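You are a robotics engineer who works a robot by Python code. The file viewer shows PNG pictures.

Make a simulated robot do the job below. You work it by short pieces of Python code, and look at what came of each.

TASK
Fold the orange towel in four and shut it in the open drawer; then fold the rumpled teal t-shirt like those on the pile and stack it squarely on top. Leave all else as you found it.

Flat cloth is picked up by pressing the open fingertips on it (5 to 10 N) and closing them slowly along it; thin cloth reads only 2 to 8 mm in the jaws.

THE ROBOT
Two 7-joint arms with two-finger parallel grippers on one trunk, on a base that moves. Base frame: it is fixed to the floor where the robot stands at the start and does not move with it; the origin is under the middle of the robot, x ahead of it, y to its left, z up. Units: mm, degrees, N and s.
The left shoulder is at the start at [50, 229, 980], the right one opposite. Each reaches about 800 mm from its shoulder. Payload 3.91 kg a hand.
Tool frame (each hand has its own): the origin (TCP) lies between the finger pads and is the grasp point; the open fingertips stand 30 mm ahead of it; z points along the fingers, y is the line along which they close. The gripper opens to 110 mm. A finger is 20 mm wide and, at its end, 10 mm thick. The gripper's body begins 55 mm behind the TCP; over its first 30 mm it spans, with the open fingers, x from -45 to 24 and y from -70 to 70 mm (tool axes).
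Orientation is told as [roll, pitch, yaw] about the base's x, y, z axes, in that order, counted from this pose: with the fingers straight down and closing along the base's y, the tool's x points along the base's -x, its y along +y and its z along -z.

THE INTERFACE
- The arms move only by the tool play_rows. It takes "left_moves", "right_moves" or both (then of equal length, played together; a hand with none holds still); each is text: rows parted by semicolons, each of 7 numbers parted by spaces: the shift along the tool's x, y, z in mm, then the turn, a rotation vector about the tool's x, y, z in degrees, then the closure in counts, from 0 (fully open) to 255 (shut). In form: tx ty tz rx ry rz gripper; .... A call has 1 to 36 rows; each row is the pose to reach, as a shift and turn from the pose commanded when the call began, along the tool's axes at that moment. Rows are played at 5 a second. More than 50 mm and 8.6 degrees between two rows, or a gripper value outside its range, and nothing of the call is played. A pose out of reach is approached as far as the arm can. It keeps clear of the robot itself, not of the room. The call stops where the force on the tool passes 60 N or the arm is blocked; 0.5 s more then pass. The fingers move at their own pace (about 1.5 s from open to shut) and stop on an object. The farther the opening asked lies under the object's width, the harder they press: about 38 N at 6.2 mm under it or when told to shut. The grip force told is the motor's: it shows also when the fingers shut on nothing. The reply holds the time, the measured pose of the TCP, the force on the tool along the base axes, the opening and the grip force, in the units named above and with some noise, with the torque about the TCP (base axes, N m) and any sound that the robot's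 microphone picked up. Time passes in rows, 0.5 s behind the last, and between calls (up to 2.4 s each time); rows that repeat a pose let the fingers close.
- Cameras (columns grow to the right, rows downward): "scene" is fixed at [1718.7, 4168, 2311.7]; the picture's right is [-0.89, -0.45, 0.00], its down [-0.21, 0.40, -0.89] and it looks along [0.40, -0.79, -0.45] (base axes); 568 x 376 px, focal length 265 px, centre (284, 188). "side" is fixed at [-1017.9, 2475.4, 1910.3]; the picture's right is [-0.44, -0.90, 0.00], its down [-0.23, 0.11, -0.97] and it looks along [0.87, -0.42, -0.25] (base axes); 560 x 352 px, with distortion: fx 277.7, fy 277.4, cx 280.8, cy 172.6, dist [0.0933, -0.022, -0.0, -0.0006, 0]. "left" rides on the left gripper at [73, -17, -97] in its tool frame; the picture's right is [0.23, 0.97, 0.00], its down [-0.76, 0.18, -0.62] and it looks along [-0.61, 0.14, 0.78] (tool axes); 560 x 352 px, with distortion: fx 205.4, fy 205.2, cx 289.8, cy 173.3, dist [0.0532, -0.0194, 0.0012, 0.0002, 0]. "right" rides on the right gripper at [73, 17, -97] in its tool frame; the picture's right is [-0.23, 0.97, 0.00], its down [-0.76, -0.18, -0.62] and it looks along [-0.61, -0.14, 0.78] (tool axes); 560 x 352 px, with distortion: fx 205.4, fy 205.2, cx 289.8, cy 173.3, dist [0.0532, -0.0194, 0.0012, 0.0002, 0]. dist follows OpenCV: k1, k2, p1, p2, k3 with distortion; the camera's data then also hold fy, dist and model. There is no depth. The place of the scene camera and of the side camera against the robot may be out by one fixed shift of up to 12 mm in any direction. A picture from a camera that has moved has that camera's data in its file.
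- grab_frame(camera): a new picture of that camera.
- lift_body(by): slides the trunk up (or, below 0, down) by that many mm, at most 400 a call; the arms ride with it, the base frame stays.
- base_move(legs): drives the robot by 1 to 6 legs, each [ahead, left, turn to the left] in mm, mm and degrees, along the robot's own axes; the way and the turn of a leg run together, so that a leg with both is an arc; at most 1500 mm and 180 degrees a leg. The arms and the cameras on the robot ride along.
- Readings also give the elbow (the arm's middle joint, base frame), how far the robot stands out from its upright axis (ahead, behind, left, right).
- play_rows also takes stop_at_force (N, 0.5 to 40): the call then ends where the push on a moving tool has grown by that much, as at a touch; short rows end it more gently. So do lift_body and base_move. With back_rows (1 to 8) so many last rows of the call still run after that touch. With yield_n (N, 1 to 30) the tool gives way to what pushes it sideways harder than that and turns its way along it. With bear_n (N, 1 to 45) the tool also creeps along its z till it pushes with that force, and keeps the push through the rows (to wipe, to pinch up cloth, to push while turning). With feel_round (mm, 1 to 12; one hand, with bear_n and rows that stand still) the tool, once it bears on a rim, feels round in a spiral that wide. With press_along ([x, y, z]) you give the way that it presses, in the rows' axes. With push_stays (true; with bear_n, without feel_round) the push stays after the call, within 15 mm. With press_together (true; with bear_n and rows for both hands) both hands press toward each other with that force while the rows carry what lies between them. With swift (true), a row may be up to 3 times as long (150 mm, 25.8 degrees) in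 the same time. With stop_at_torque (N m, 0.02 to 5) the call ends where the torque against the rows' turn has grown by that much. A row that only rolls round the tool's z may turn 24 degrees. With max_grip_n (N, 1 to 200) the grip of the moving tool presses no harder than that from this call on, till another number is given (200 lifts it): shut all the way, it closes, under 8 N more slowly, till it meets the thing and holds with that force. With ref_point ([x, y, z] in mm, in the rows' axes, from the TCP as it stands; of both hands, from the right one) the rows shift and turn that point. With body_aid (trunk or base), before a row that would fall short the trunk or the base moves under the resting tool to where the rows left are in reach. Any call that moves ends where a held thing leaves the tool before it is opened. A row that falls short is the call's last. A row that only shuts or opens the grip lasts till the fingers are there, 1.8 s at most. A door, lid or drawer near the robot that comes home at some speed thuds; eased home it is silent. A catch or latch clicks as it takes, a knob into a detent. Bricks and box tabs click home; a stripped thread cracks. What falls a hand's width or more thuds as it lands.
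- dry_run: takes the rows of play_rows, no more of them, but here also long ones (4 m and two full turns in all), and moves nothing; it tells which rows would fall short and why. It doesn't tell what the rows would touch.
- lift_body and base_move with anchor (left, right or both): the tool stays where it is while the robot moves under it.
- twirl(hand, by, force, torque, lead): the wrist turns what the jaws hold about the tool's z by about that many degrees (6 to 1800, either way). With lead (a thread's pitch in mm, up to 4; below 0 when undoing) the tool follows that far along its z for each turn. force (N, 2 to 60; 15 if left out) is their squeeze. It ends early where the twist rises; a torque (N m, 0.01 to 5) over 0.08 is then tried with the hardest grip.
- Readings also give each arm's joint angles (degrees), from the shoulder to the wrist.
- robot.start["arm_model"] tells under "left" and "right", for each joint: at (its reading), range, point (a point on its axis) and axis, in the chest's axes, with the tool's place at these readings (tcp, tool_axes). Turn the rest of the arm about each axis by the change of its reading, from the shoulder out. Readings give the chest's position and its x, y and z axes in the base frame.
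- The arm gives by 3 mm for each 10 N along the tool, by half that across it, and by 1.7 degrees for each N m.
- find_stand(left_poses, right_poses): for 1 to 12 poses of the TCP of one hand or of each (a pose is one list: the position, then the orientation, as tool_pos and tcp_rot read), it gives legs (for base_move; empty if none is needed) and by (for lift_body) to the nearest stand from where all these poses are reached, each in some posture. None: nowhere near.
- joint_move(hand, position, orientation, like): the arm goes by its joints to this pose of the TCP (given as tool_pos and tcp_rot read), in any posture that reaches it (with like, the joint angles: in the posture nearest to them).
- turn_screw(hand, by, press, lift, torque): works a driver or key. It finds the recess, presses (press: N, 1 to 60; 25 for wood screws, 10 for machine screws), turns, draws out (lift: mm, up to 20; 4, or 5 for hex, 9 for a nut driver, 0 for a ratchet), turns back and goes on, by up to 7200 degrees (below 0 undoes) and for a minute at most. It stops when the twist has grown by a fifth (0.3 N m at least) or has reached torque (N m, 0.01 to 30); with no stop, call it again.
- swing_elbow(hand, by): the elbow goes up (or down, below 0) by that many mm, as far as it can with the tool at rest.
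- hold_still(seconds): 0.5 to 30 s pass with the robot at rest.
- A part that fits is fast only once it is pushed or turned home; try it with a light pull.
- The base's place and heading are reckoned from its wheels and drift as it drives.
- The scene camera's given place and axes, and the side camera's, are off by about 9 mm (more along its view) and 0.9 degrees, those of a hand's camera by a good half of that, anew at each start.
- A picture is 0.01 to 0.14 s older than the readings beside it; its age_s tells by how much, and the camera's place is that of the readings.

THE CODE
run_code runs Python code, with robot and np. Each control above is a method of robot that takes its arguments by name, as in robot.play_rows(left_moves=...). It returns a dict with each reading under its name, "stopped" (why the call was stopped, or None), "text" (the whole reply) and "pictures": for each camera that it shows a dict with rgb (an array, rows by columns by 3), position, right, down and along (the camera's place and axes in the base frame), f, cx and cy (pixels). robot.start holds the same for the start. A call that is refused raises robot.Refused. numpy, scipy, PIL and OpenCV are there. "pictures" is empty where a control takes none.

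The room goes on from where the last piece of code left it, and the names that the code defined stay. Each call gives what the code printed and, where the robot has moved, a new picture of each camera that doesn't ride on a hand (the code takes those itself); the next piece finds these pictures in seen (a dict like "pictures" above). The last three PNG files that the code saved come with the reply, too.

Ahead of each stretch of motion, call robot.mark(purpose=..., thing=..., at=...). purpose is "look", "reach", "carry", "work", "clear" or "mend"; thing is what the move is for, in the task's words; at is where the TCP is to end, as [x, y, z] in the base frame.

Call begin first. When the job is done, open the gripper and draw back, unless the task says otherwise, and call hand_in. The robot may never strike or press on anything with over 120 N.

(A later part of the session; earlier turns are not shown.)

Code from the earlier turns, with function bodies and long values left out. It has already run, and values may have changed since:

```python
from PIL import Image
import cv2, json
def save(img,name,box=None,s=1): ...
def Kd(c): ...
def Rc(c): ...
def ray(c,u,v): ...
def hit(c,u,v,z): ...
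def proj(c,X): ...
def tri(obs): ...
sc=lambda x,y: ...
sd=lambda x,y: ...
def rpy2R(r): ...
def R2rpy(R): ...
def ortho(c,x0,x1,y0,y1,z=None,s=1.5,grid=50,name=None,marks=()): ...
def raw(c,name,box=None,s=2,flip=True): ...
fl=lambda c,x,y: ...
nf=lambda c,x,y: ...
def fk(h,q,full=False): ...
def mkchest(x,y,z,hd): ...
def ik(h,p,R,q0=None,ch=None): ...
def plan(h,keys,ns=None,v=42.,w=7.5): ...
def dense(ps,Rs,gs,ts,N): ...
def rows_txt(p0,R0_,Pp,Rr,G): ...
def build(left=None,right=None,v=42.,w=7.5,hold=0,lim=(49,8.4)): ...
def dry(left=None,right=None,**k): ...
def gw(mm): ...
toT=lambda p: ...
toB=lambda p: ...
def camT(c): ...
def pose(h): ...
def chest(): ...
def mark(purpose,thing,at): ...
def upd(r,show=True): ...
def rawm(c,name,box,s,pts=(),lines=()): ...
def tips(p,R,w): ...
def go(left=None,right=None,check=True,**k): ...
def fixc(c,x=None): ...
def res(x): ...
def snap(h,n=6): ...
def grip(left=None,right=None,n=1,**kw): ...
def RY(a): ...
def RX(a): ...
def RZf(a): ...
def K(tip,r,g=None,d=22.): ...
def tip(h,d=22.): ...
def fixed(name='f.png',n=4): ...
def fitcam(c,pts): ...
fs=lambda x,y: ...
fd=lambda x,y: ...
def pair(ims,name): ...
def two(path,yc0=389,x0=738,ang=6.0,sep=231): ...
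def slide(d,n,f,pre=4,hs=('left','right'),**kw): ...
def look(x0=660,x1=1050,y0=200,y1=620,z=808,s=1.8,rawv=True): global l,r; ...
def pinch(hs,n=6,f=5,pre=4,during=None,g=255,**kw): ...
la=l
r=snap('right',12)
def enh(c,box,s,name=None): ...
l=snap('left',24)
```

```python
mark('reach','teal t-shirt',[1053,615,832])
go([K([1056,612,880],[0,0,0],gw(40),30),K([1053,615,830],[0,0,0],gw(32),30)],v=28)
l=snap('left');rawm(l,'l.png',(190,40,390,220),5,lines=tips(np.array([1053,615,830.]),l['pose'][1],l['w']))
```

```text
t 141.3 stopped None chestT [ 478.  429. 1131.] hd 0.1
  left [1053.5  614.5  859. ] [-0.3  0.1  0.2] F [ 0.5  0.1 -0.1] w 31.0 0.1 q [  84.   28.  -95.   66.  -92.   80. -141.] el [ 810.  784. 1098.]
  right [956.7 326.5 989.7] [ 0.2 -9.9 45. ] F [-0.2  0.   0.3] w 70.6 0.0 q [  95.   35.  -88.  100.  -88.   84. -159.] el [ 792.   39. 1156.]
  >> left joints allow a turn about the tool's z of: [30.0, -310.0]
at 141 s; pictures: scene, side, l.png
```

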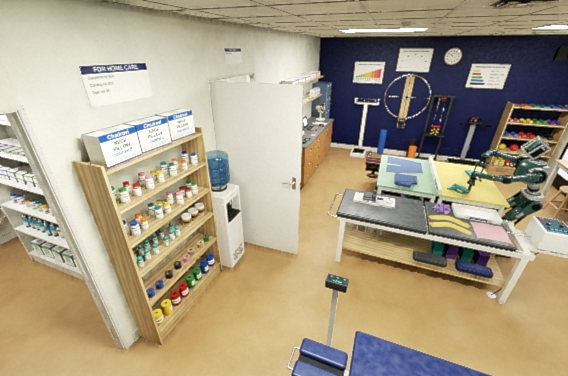

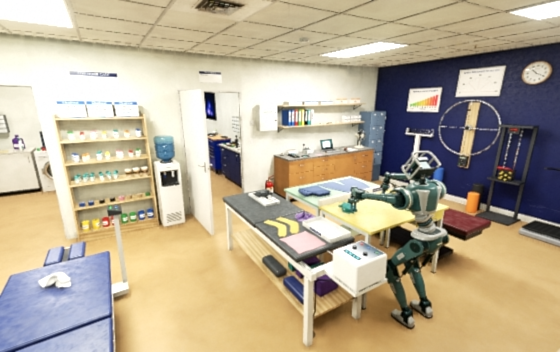

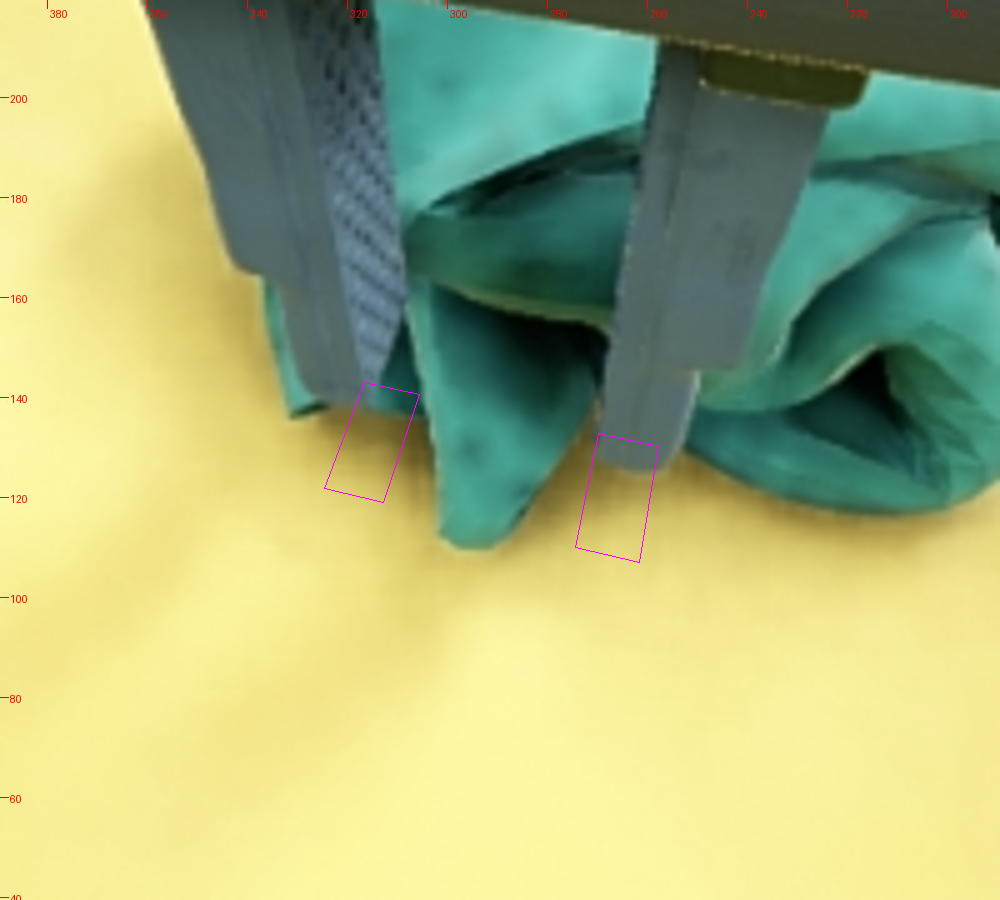

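```python
go([K([1054,615,803],[0,0,0],gw(32),30)],v=14)
pinch(['left'],f=3,pre=2,n=4)
mark('work','teal t-shirt',[900,520,1330])
go([K([1040,600,950],[0,-10,-5],None,30),K([950,530,1150],[0,-25,-20],None,30),K([920,500,1250],[0,-35,-30],None,30)],[K([900,250,965],[0,-25,55],gw(70),30),K([860,190,975],[0,-40,62],gw(70),30),K([850,170,980],[0,-50,65],gw(70),30)],v=34)
upd(robot.lift_body(by=140))
fixed();l=snap('left');r=snap('right');raw(l,'l.png');raw(r,'r.png')
```

```text
t 142.2 stopped None chestT [ 478.  429. 1131.] hd 0.1
  left [1054.3  614.8  833.4] [ 0.  -0.3 -0.3] F [ 0.2 -0.3 -0.1] w 31.0 0.0 q [  81.   27.  -96.   64.  -93.   78. -142.] el [ 810.  780. 1086.]
  right [956.8 326.5 989.7] [ 0.2 -9.9 45. ] F [-0.2 -0.1  0.2] w 70.6 0.1 q [  95.   35.  -88.  100.  -88.   84. -159.] el [ 792.   39. 1156.]
  >> left joints allow a turn about the tool's z of: [30.0, -310.0]
t 144.3 stopped None chestT [ 478.  429. 1131.] hd 0.1
  left [1054.2  614.6  830.2] [ 0.  -0.4 -0.3] F [-0.2  0.2  2.6] w 4.3 28.2 q [  81.   27.  -96.   64.  -93.   78. -142.] el [ 810.  779. 1085.]
  right [956.6 326.5 989.7] [ 0.2 -9.9 45. ] F [-0.3  0.   0.3] w 70.6 0.0 q [  95.   35.  -88.  100.  -88.   84. -159.] el [ 792.   39. 1156.]
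  >> left joints allow a turn about the tool's z of: [30.0, -310.0]
Traceback (most recent call last):
  File "code58", line 5, in <module>
    go([K([1040,600,950],[0,-10,-5],None,30),K([950,530,1150],[0,-25,-20],None,30),K([920,500,1250],[0,-35,-30],None,30)],[K([900,250,965],[0,-25,55],gw(70),30),K([860,190,975],[0,-40,62],gw(70),30),K([850,170,980],[0,-50,65],gw(70),30)],v=34)
    ~~^^^^^^^^^^^^^^^^^^^^^^^^^^^^^^^^^^^^^^^^^^^^^^^^^^^^^^^^^^^^^^^^^^^^^^^^^^^^^^^^^^^^^^^^^^^^^^^^^^^^^^^^^^^^^^^^^^^^^^^^^^^^^^^^^^^^^^^^^^^^^^^^^^^^^^^^^^^^^^^^^^^^^^^^^^^^^^^^^^^^^^^^^^^^^^^^^^^^^^^^^^^^^^^^^^^^^^^^^^^^^^^^^^^^^^^^^^^^^
  File "code14", line 18, in go
    if 'fall short' in r['text'] and 'no row' not in r['text']: raise RuntimeError('dry: '+r['text'])
                                                                ^^^^^^^^^^^^^^^^^^^^^^^^^^^^^^^^^^^^^
RuntimeError: dry: right hand would fall short: row 6, 7, 8, 9, 10, 11, 12, 13, 14, 15, 16 (row 6: joint 7 at its end (1 is at the shoulder); short by 7.0 mm and 3.0 degrees; another posture of the arm reaches the last pose; with body_aid the robot looks for a place from which the rows are in reach)
at 145 s; pictures: scene, side
```

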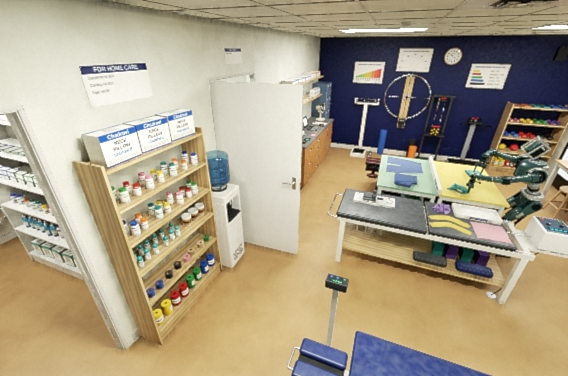

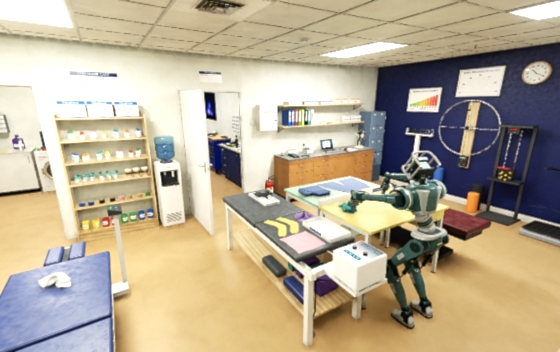

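```python
go([K([1045,600,950],[0,-10,-5],None,30),K([1000,540,1150],[0,-25,-15],None,30),K([980,510,1250],[0,-35,-20],None,30)],[K([925,290,965],[0,-25,45],gw(70),30),K([890,240,975],[0,-40,44],gw(70),30),K([880,220,980],[0,-52,43],gw(70),30)],v=34)
upd(robot.lift_body(by=140))
fixed();l=snap('left');r=snap('right');raw(l,'l.png');raw(r,'r.png')
```

```text
t 148.2 stopped None chestT [ 478.  429. 1131.] hd 0.1
  left [ 966.2  515.7 1273.6] [  0.1 -34.6 -20. ] F [-0.4 -0.1 -0.7] w 4.3 28.1 q [ 121.   29.  -74.   89.  -87.   95. -136.] el [ 767.  793. 1278.]
  right [862.6 203.6 998.2] [  0.2 -52.   42.8] F [-1.5  0.4  1.1] w 70.6 0.1 q [  81.   92.  -85.  140. -100.   36. -170.] el [ 540. -110. 1131.]
  >> left joints allow a turn about the tool's z of: [30.0, -310.0] | right joints allow a turn about the tool's z of: [340.0, 0.0]
t 150.8 stopped None chestT [ 478.  429. 1270.] hd 0.1
  left [ 967.   516.  1413.1] [  0.1 -34.5 -20. ] F [-0.  -0.2 -1. ] w 4.3 28.0 q [ 121.   29.  -75.   89.  -86.   94. -136.] el [ 765.  794. 1420.]
  right [ 863.3  203.6 1137.7] [  0.2 -51.9  42.8] F [-1.5  0.   1.2] w 70.6 0.0 q [  82.   91.  -86.  140. -100.   36. -170.] el [ 541. -110. 1270.]
at 153 s; pictures: scene, side, f.png, l.png, r.png
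```

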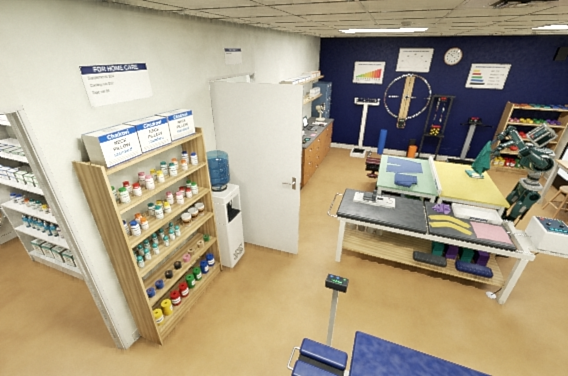

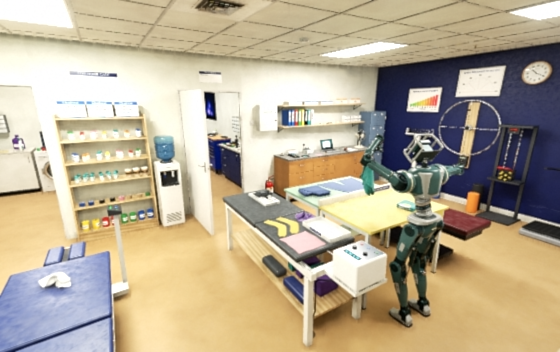

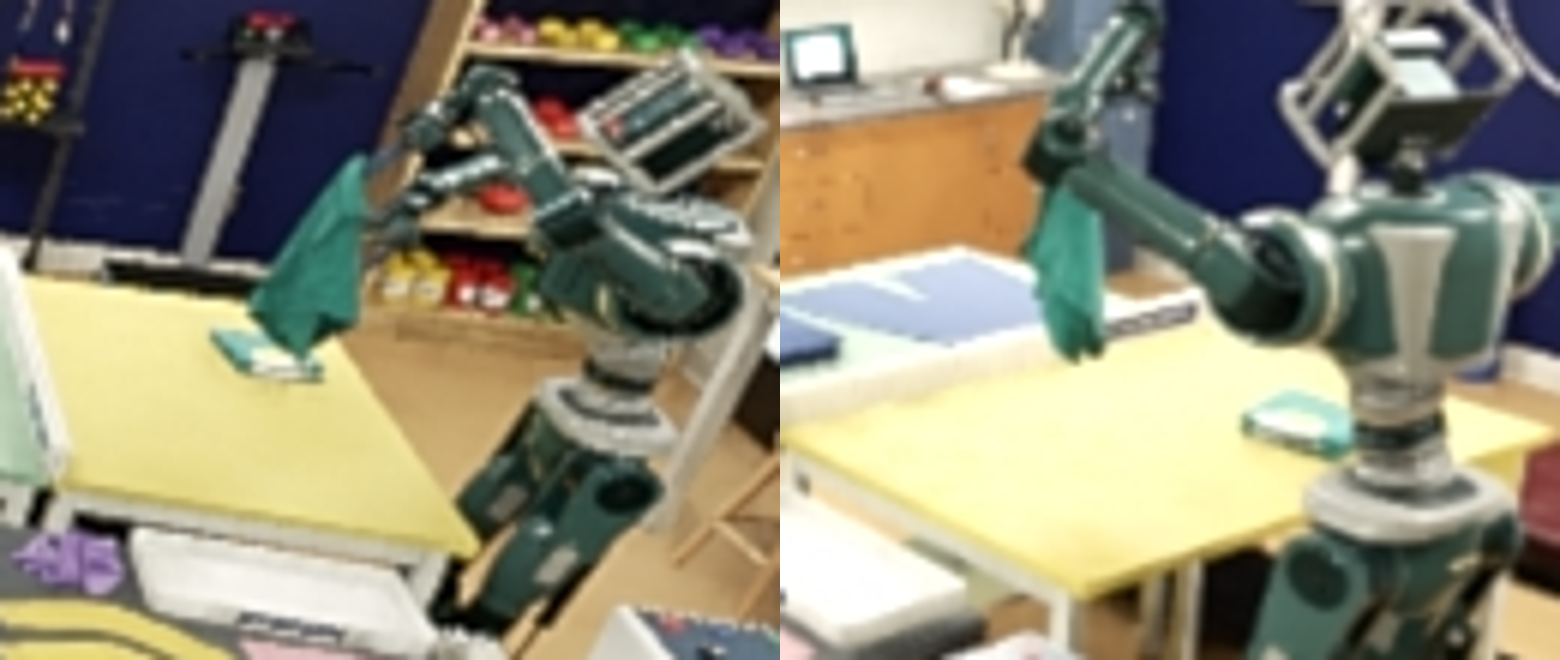

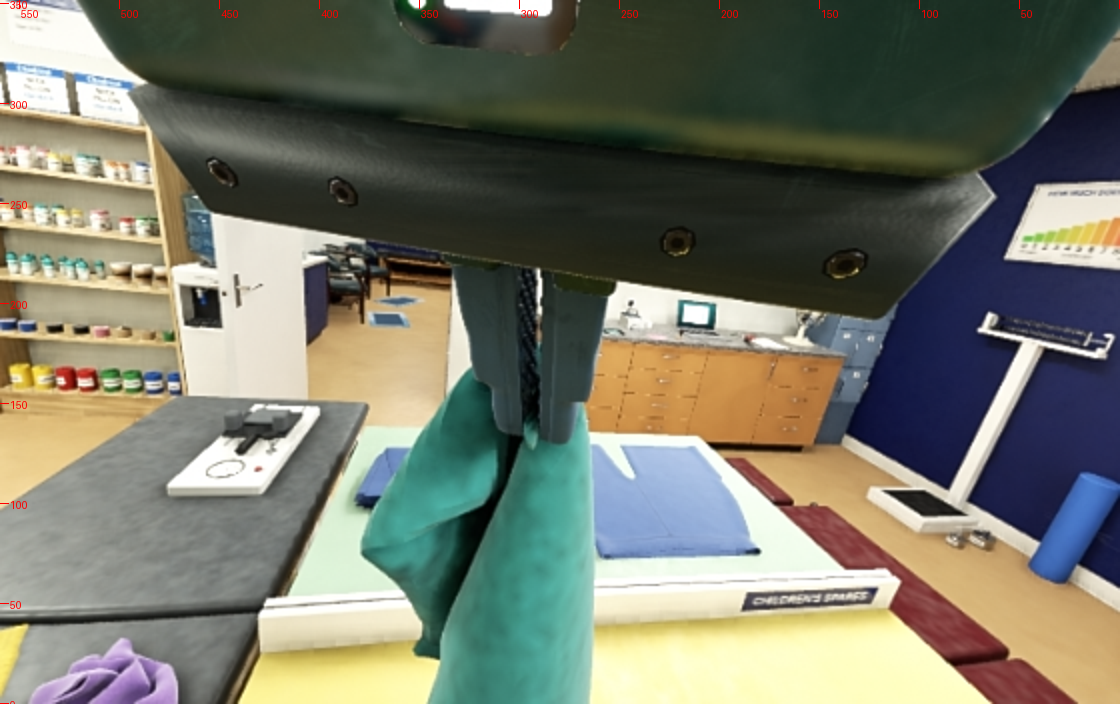

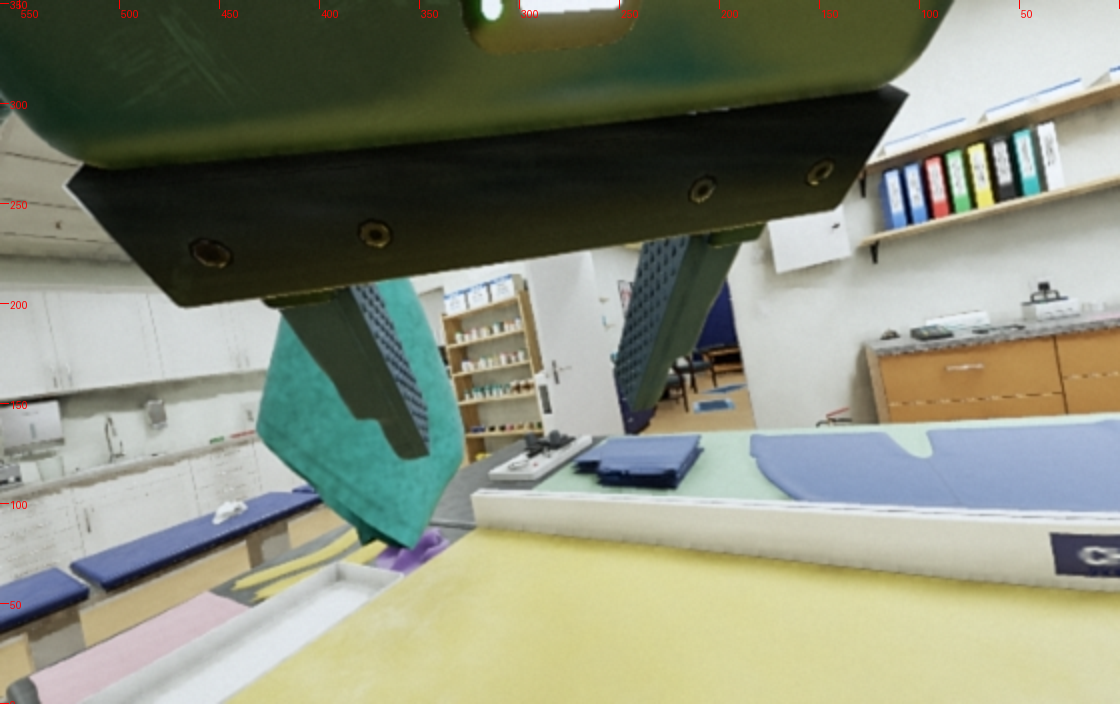

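```python
r=snap('right',16);pair([raw(r,None,(315,65,445,215),6),enh(r,(315,65,445,215),6)],'r.png')
a=snap('scene',16);b=snap('side',16)
pair([Image.fromarray(a['rgb']).crop((462,130,506,185)).resize((660,825),Image.BICUBIC),Image.fromarray(b['rgb']).crop((348,145,392,200)).resize((660,825),Image.BICUBIC)],'f.png')
l=snap('left',12);raw(l,'l.png',(240,0,400,180),5)
print(tri([(r,353,78),fs(300,357),fd(1075,360)]),tri([(r,431,139),fs(357,322)]),tri([(r,328.5,128),fs(250,310)]))
```

```text
(array([982.4, 463.6, 994.6]), [np.float64(10.4), np.float64(13.1), np.float64(9.0)]) (array([ 926.2,  550.8, 1118.6]), [np.float64(5.7), np.float64(5.7)]) (array([1062.6,  440. , 1067. ]), [np.float64(16.1), np.float64(16.1)])
at 153 s; pictures: r.png, f.png, l.png
```

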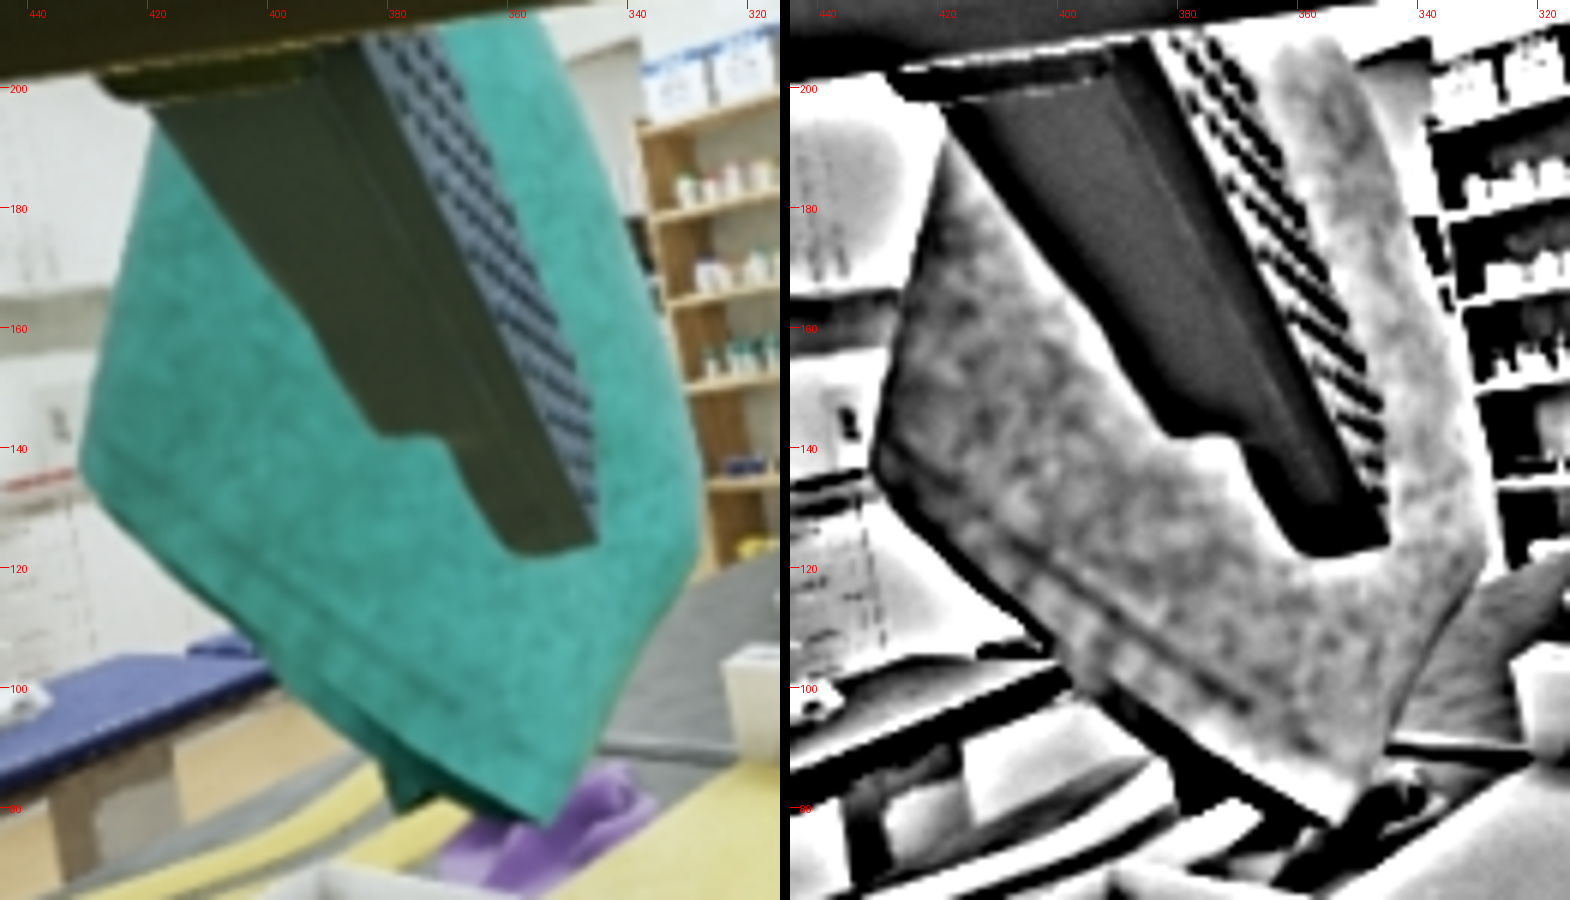

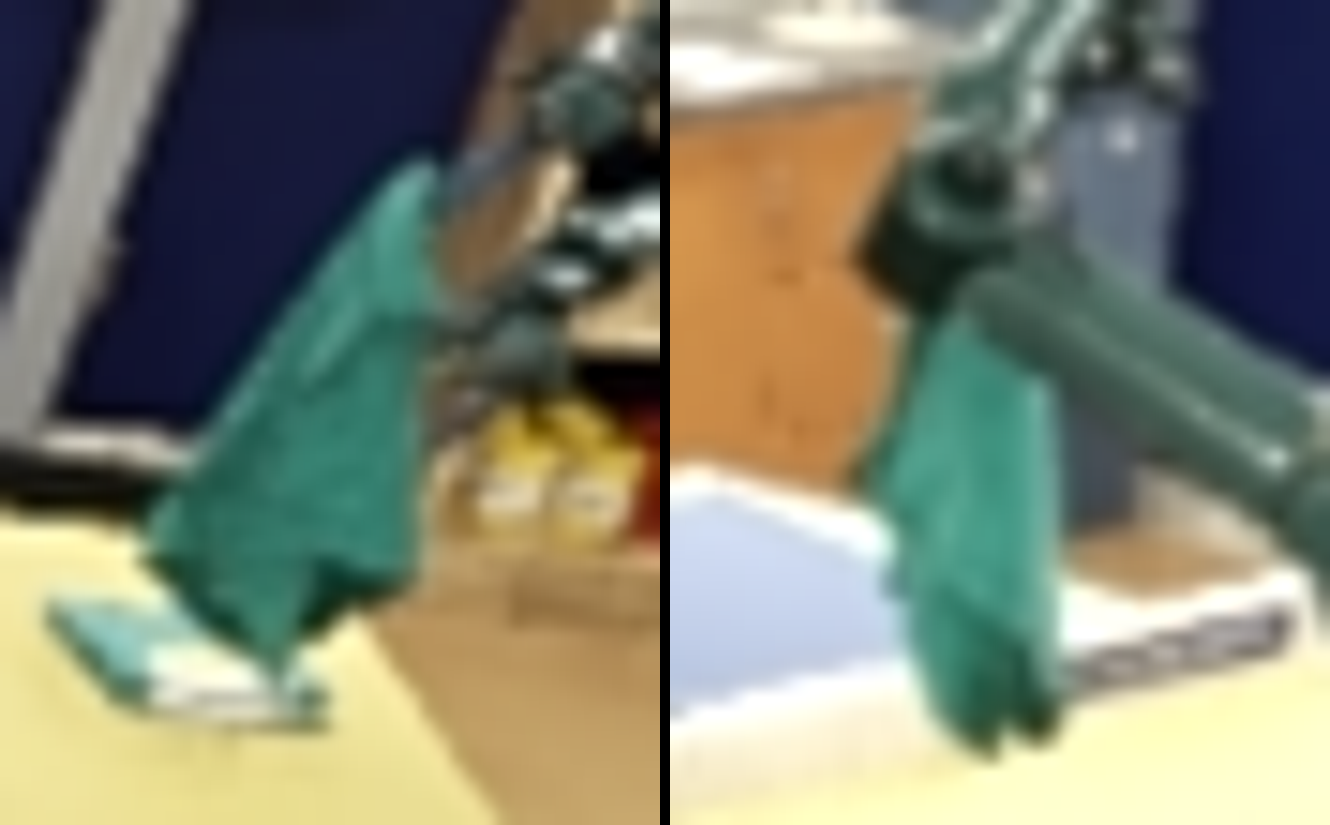

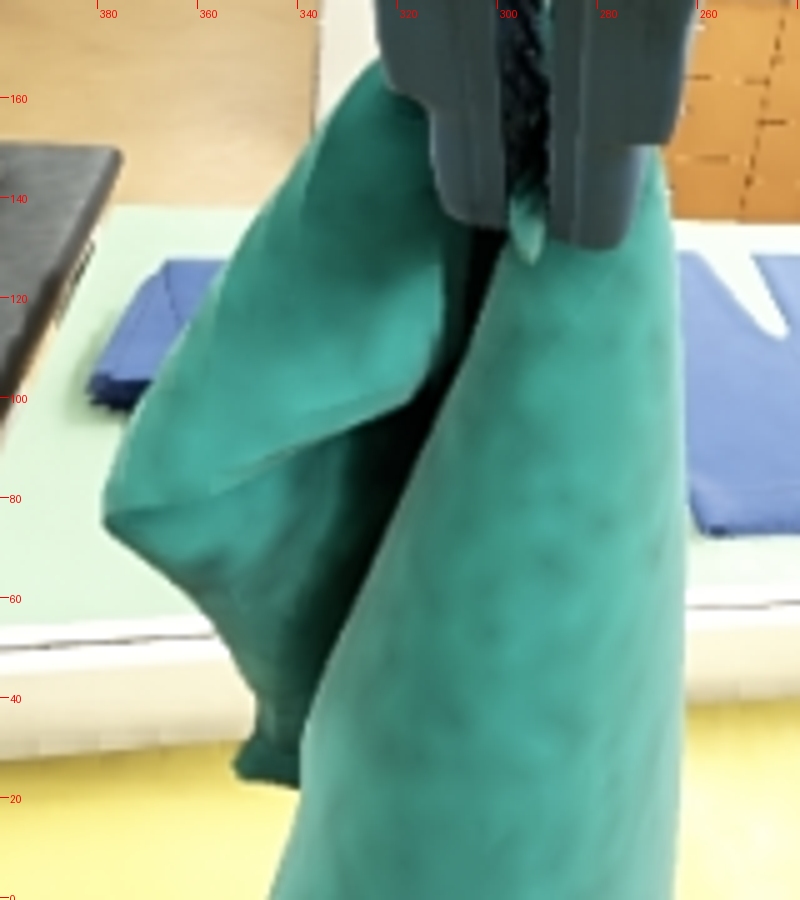

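```python
mark('work','teal t-shirt',[965,530,1455])
go([K([975,540,1430],[0,-28,45],None,30)],v=20,w=6)
fixed();r=snap('right',10);ra=r;raw(r,'r.png',(280,40,480,215),5)
```

```text
t 155.9 stopped None chestT [ 478.  430. 1271.] hd 0.1
  left [ 963.9  530.4 1456.7] [ -0.6 -28.   45.1] F [ 0.2 -0.1 -0.4] w 4.3 27.4 q [ 144.    8. -111.   61.  -67.  108.  -93.] el [ 714.  680. 1519.]
  right [ 862.9  203.9 1138.4] [  0.2 -51.9  42.8] F [-1.7  0.2  1.1] w 70.6 0.2 q [  82.   91.  -86.  140. -101.   36. -170.] el [ 541. -110. 1271.]
  >> left joints allow a turn about the tool's z of: [80.0, -270.0]
at 159 s; pictures: scene, side, f.png, r.png
```

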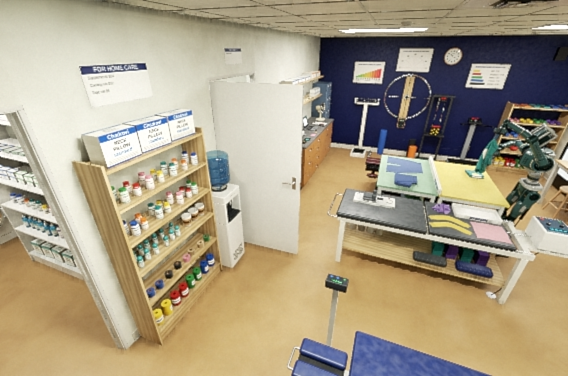

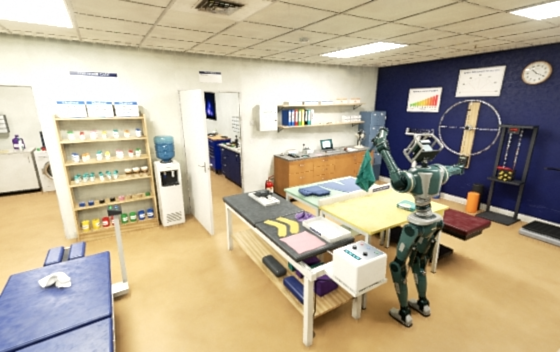

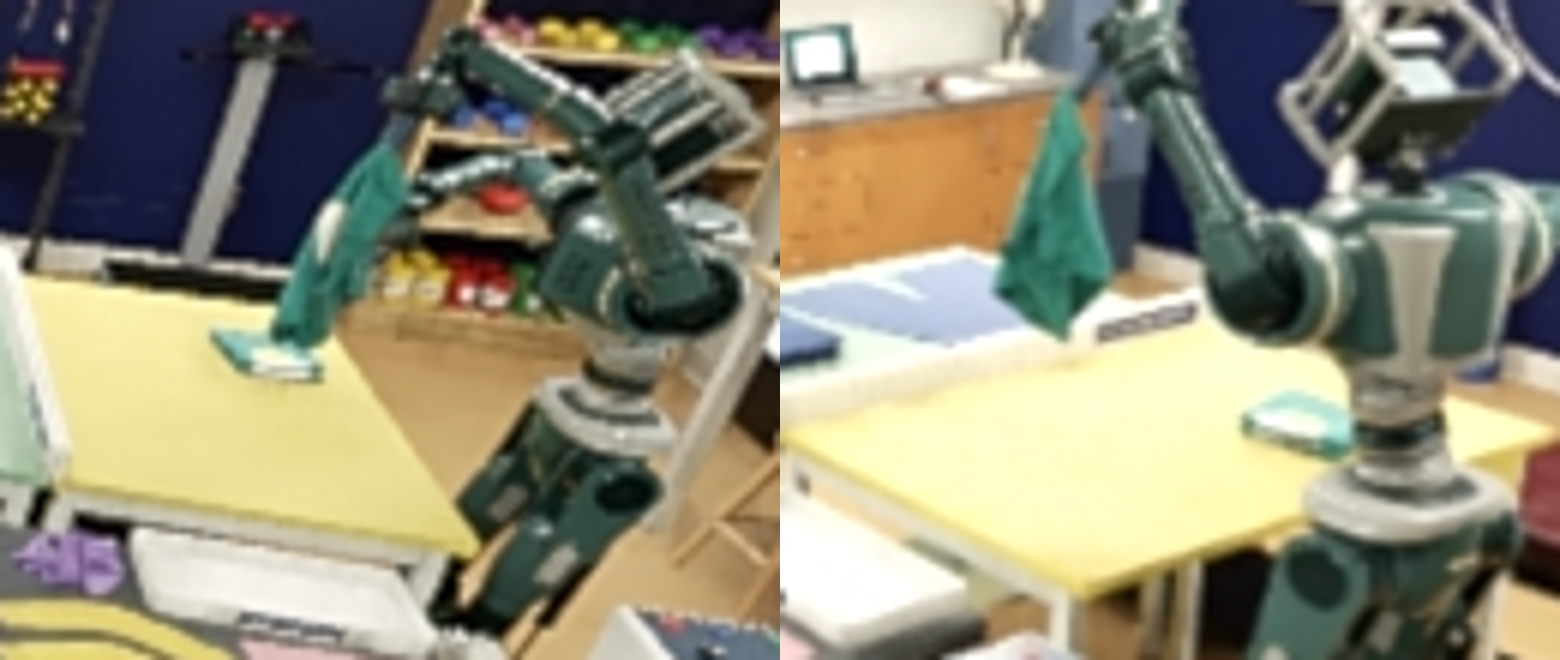

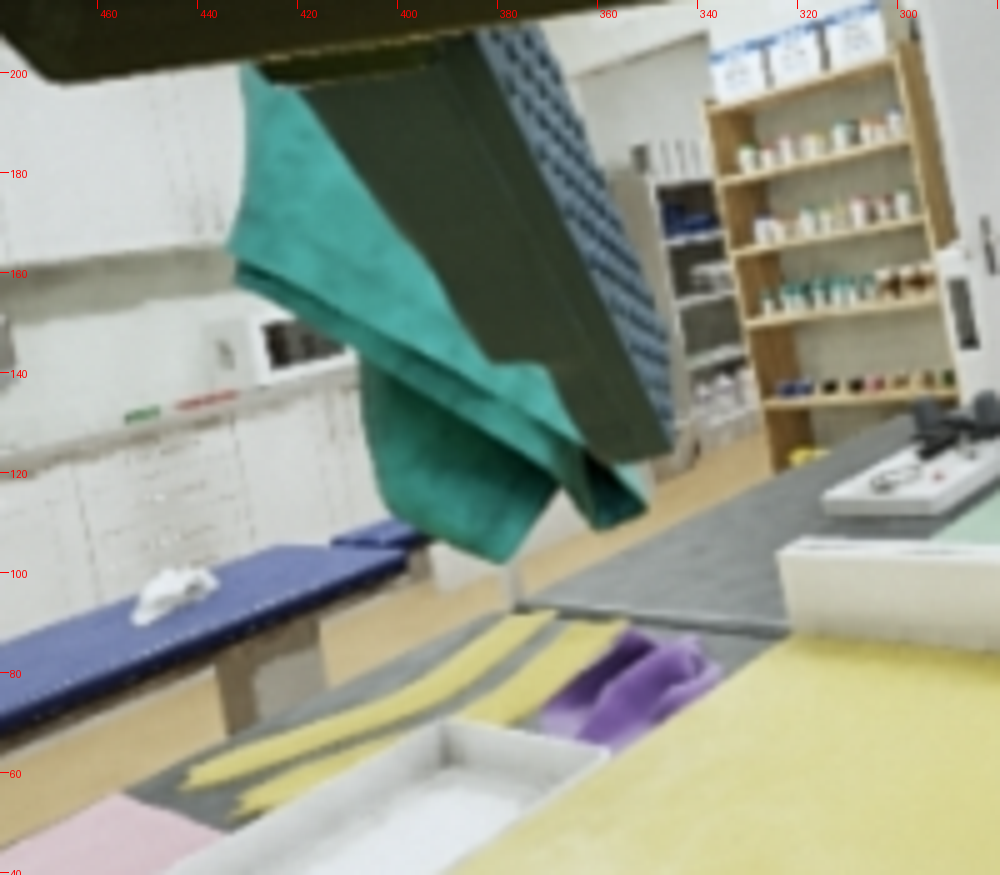

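```python
print('H2',tri([(ra,355,111),fd(1063,340)]),tri([(ra,355,111),fs(275,338)]));print('H1',tri([(ra,433,162),fd(1113,278)]),tri([(ra,433,162),fs(345,297)]));print('sl',tri([(ra,379,102),fd(1063,340)]),tri([(ra,379,102),fs(308,350)]))
for yw in (30,40,50):
    print(yw,end=' ');dry(right=[K([915,400,1050],[0,-82,yw],gw(70),30)])
```

```text
H2 (array([1007.8,  482.3, 1031. ]), [np.float64(5.8), np.float64(5.8)]) (array([1022.6,  485.5, 1038.5]), [np.float64(9.4), np.float64(9.4)])
H1 (array([ 904.7,  498.6, 1158.2]), [np.float64(1.6), np.float64(1.6)]) (array([ 946.3,  555.4, 1162.3]), [np.float64(19.6), np.float64(19.6)])
sl (array([ 978.5,  511.3, 1034.4]), [np.float64(4.2), np.float64(4.2)]) (array([ 974.4,  503. , 1033.5]), [np.float64(2.1), np.float64(2.1)])
30 dry 6 right hand would fall short: row 5, 6 (row 5: joint 5, 7 at its end (1 is at the shoulder); short by 37.0 mm and 6.0 degrees; another posture of the arm reaches the last pose; with body_aid the robot looks for a place from which the rows are in reach)
40 dry 6 every row is in reach
50 dry 6 every row is in reach
at 159 s; pictures: scene, side
```

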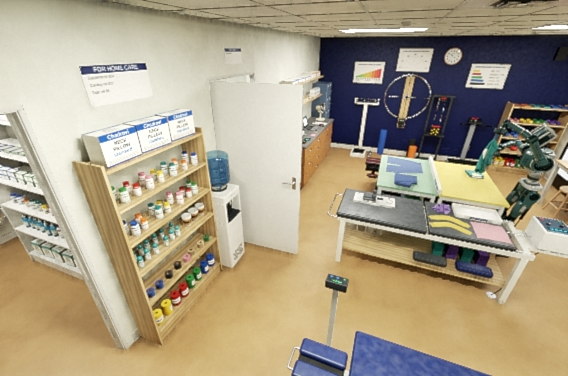

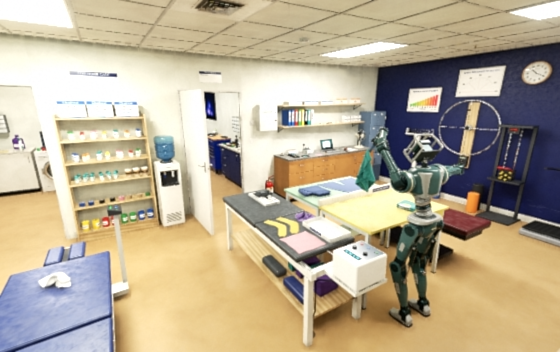

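```python
mark('reach','teal t-shirt',[905,380,1045])
go(right=[K([925,400,1040],[0,-82,44],gw(100),30)],v=30)
r=snap('right',12);rb=r;raw(r,'r.png',(160,0,480,230),4);fixed()
```

```text
t 162.1 stopped None chestT [ 478.  429. 1271.] hd 0.1
  left [ 964.1  530.  1456.6] [ -0.6 -28.1  45. ] F [ 0.3 -0.2 -0.1] w 4.3 28.1 q [ 144.    8. -111.   61.  -67.  108.  -93.] el [ 714.  680. 1519.]
  right [ 904.1  378.9 1044. ] [ -2.8 -82.3  46.7] F [-2.4  0.1  1.7] w 101.2 0.0 q [   6.   36.  -38.  125. -164.   22. -164.] el [ 570.   30. 1015.]
  >> right joints allow a turn about the tool's z of: [140.0, 0.0]
at 164 s; pictures: scene, side, r.png, f.png
```

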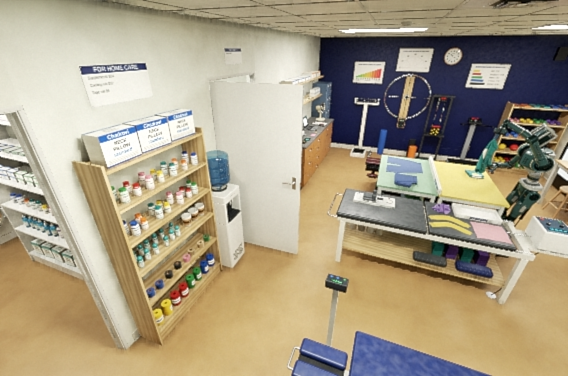

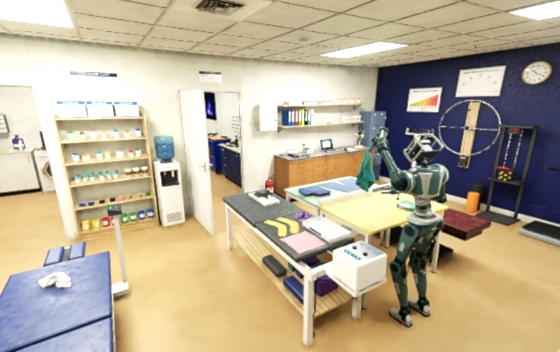

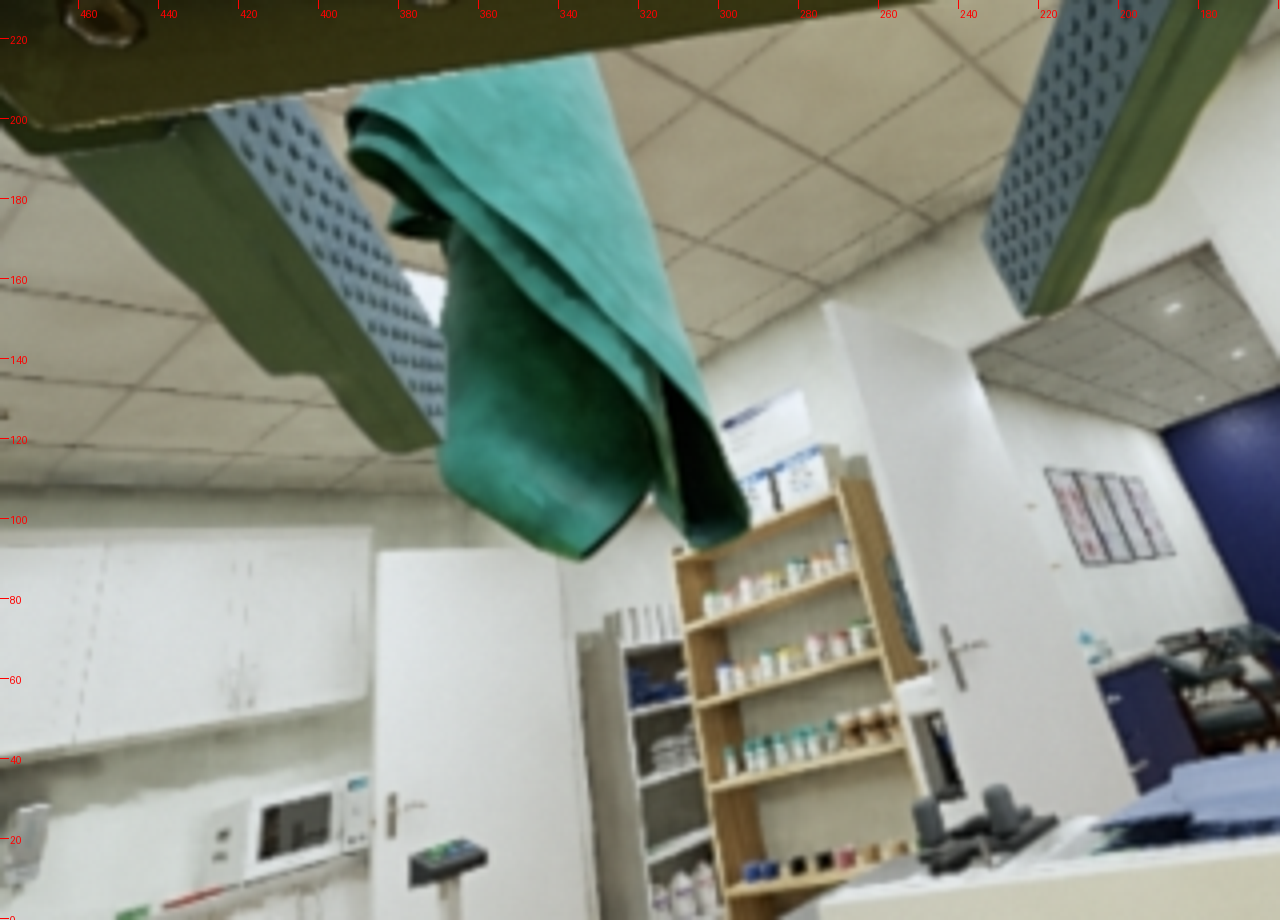

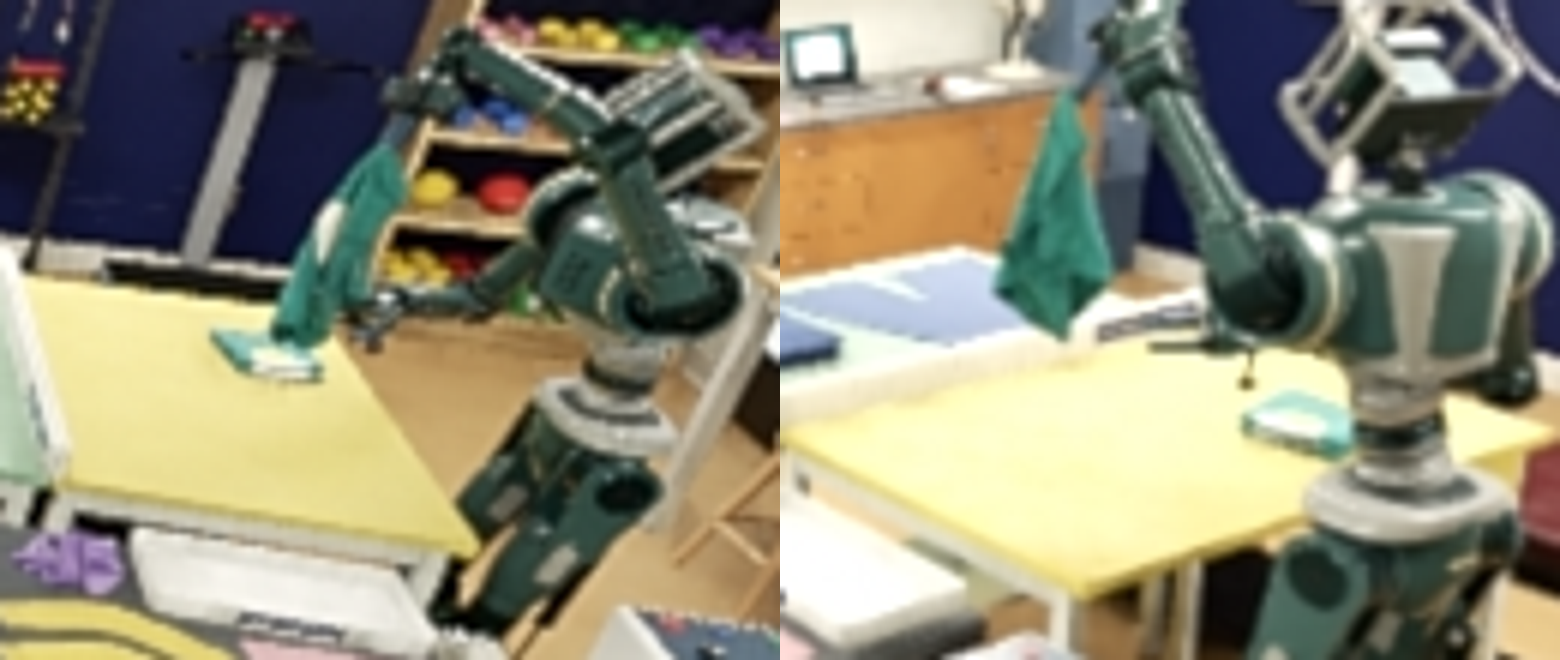

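```python
for n,pb,pa in(('loopR',(292.5,98),(350.5,112.5)),('loopL',(306.5,93),(360,108.5)),('join',(315,139),(366,125)),('bendU',(392.5,200),(434,165)),('bendL',(391.5,190),(432,158)),('sleeve',(334,90),(379,102)),('sleeve2',(369,112),(403,114))):
    print(n,tri([(rb,*pb),(ra,*pa)]))
pair([raw(rb,None,(280,80,400,215),6),enh(rb,(280,80,400,215),6)],'r.png')
```

```text
loopR (array([1029.7,  495.6, 1031.8]), [np.float64(0.7), np.float64(0.7)])
loopL (array([1013.8,  505.9, 1029.1]), [np.float64(0.6), np.float64(0.6)])
join (array([ 984.2,  474.7, 1072.7]), [np.float64(3.2), np.float64(3.2)])
bendU (array([ 911.1,  518.4, 1162.6]), [np.float64(0.0), np.float64(0.0)])
bendL (array([ 913.8,  522. , 1150.9]), [np.float64(0.4), np.float64(0.4)])
sleeve (array([ 978.6,  515.1, 1029.7]), [np.float64(0.2), np.float64(0.2)])
sleeve2 (array([ 951.5,  539.8, 1062.3]), [np.float64(0.6), np.float64(0.6)])
at 164 s; pictures: r.png
```

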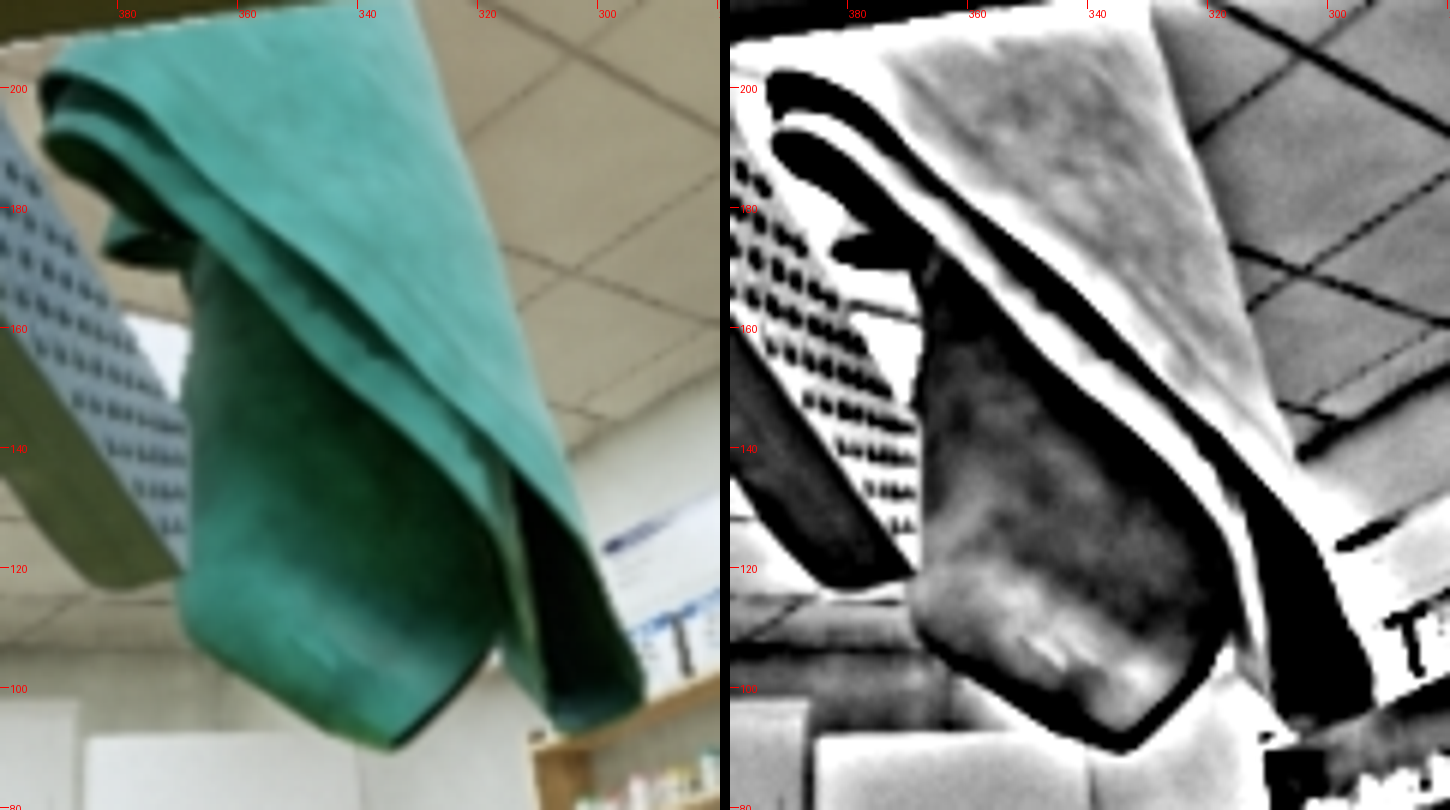

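```python
mark('reach','teal t-shirt',[1012,485,1054])
go(right=[K([985,456,1046],[0,-82,46],gw(44),30),K([1010,483,1048],[0,-82,46],gw(42),30)],v=22)
r=snap('right',10);rawm(r,'r.png',(200,50,420,230),5,pts=[[1029.7,495.6,1031.8],[1013.8,505.9,1029.1]],lines=tips(K([1034,508,1049],[0,-82,46],None,30)[0],r['pose'][1],r['w']))
```

```text
t 165.6 stopped None chestT [ 478.  429. 1271.] hd 0.1
  left [ 964.1  530.  1456.6] [ -0.6 -28.1  45. ] F [ 0.3 -0.2 -0.1] w 4.3 27.3 q [ 144.    8. -111.   61.  -67.  108.  -93.] el [ 714.  680. 1519.]
  right [ 988.9  462.8 1052. ] [ -0.1 -81.9  46.1] F [-2.4 -0.2  1.6] w 43.2 0.1 q [  26.   21.  -48.  105. -160.   25. -166.] el [ 670.  104. 1012.]
  >> right joints allow a turn about the tool's z of: [90.0, -10.0]
at 166 s; pictures: scene, side, r.png
```

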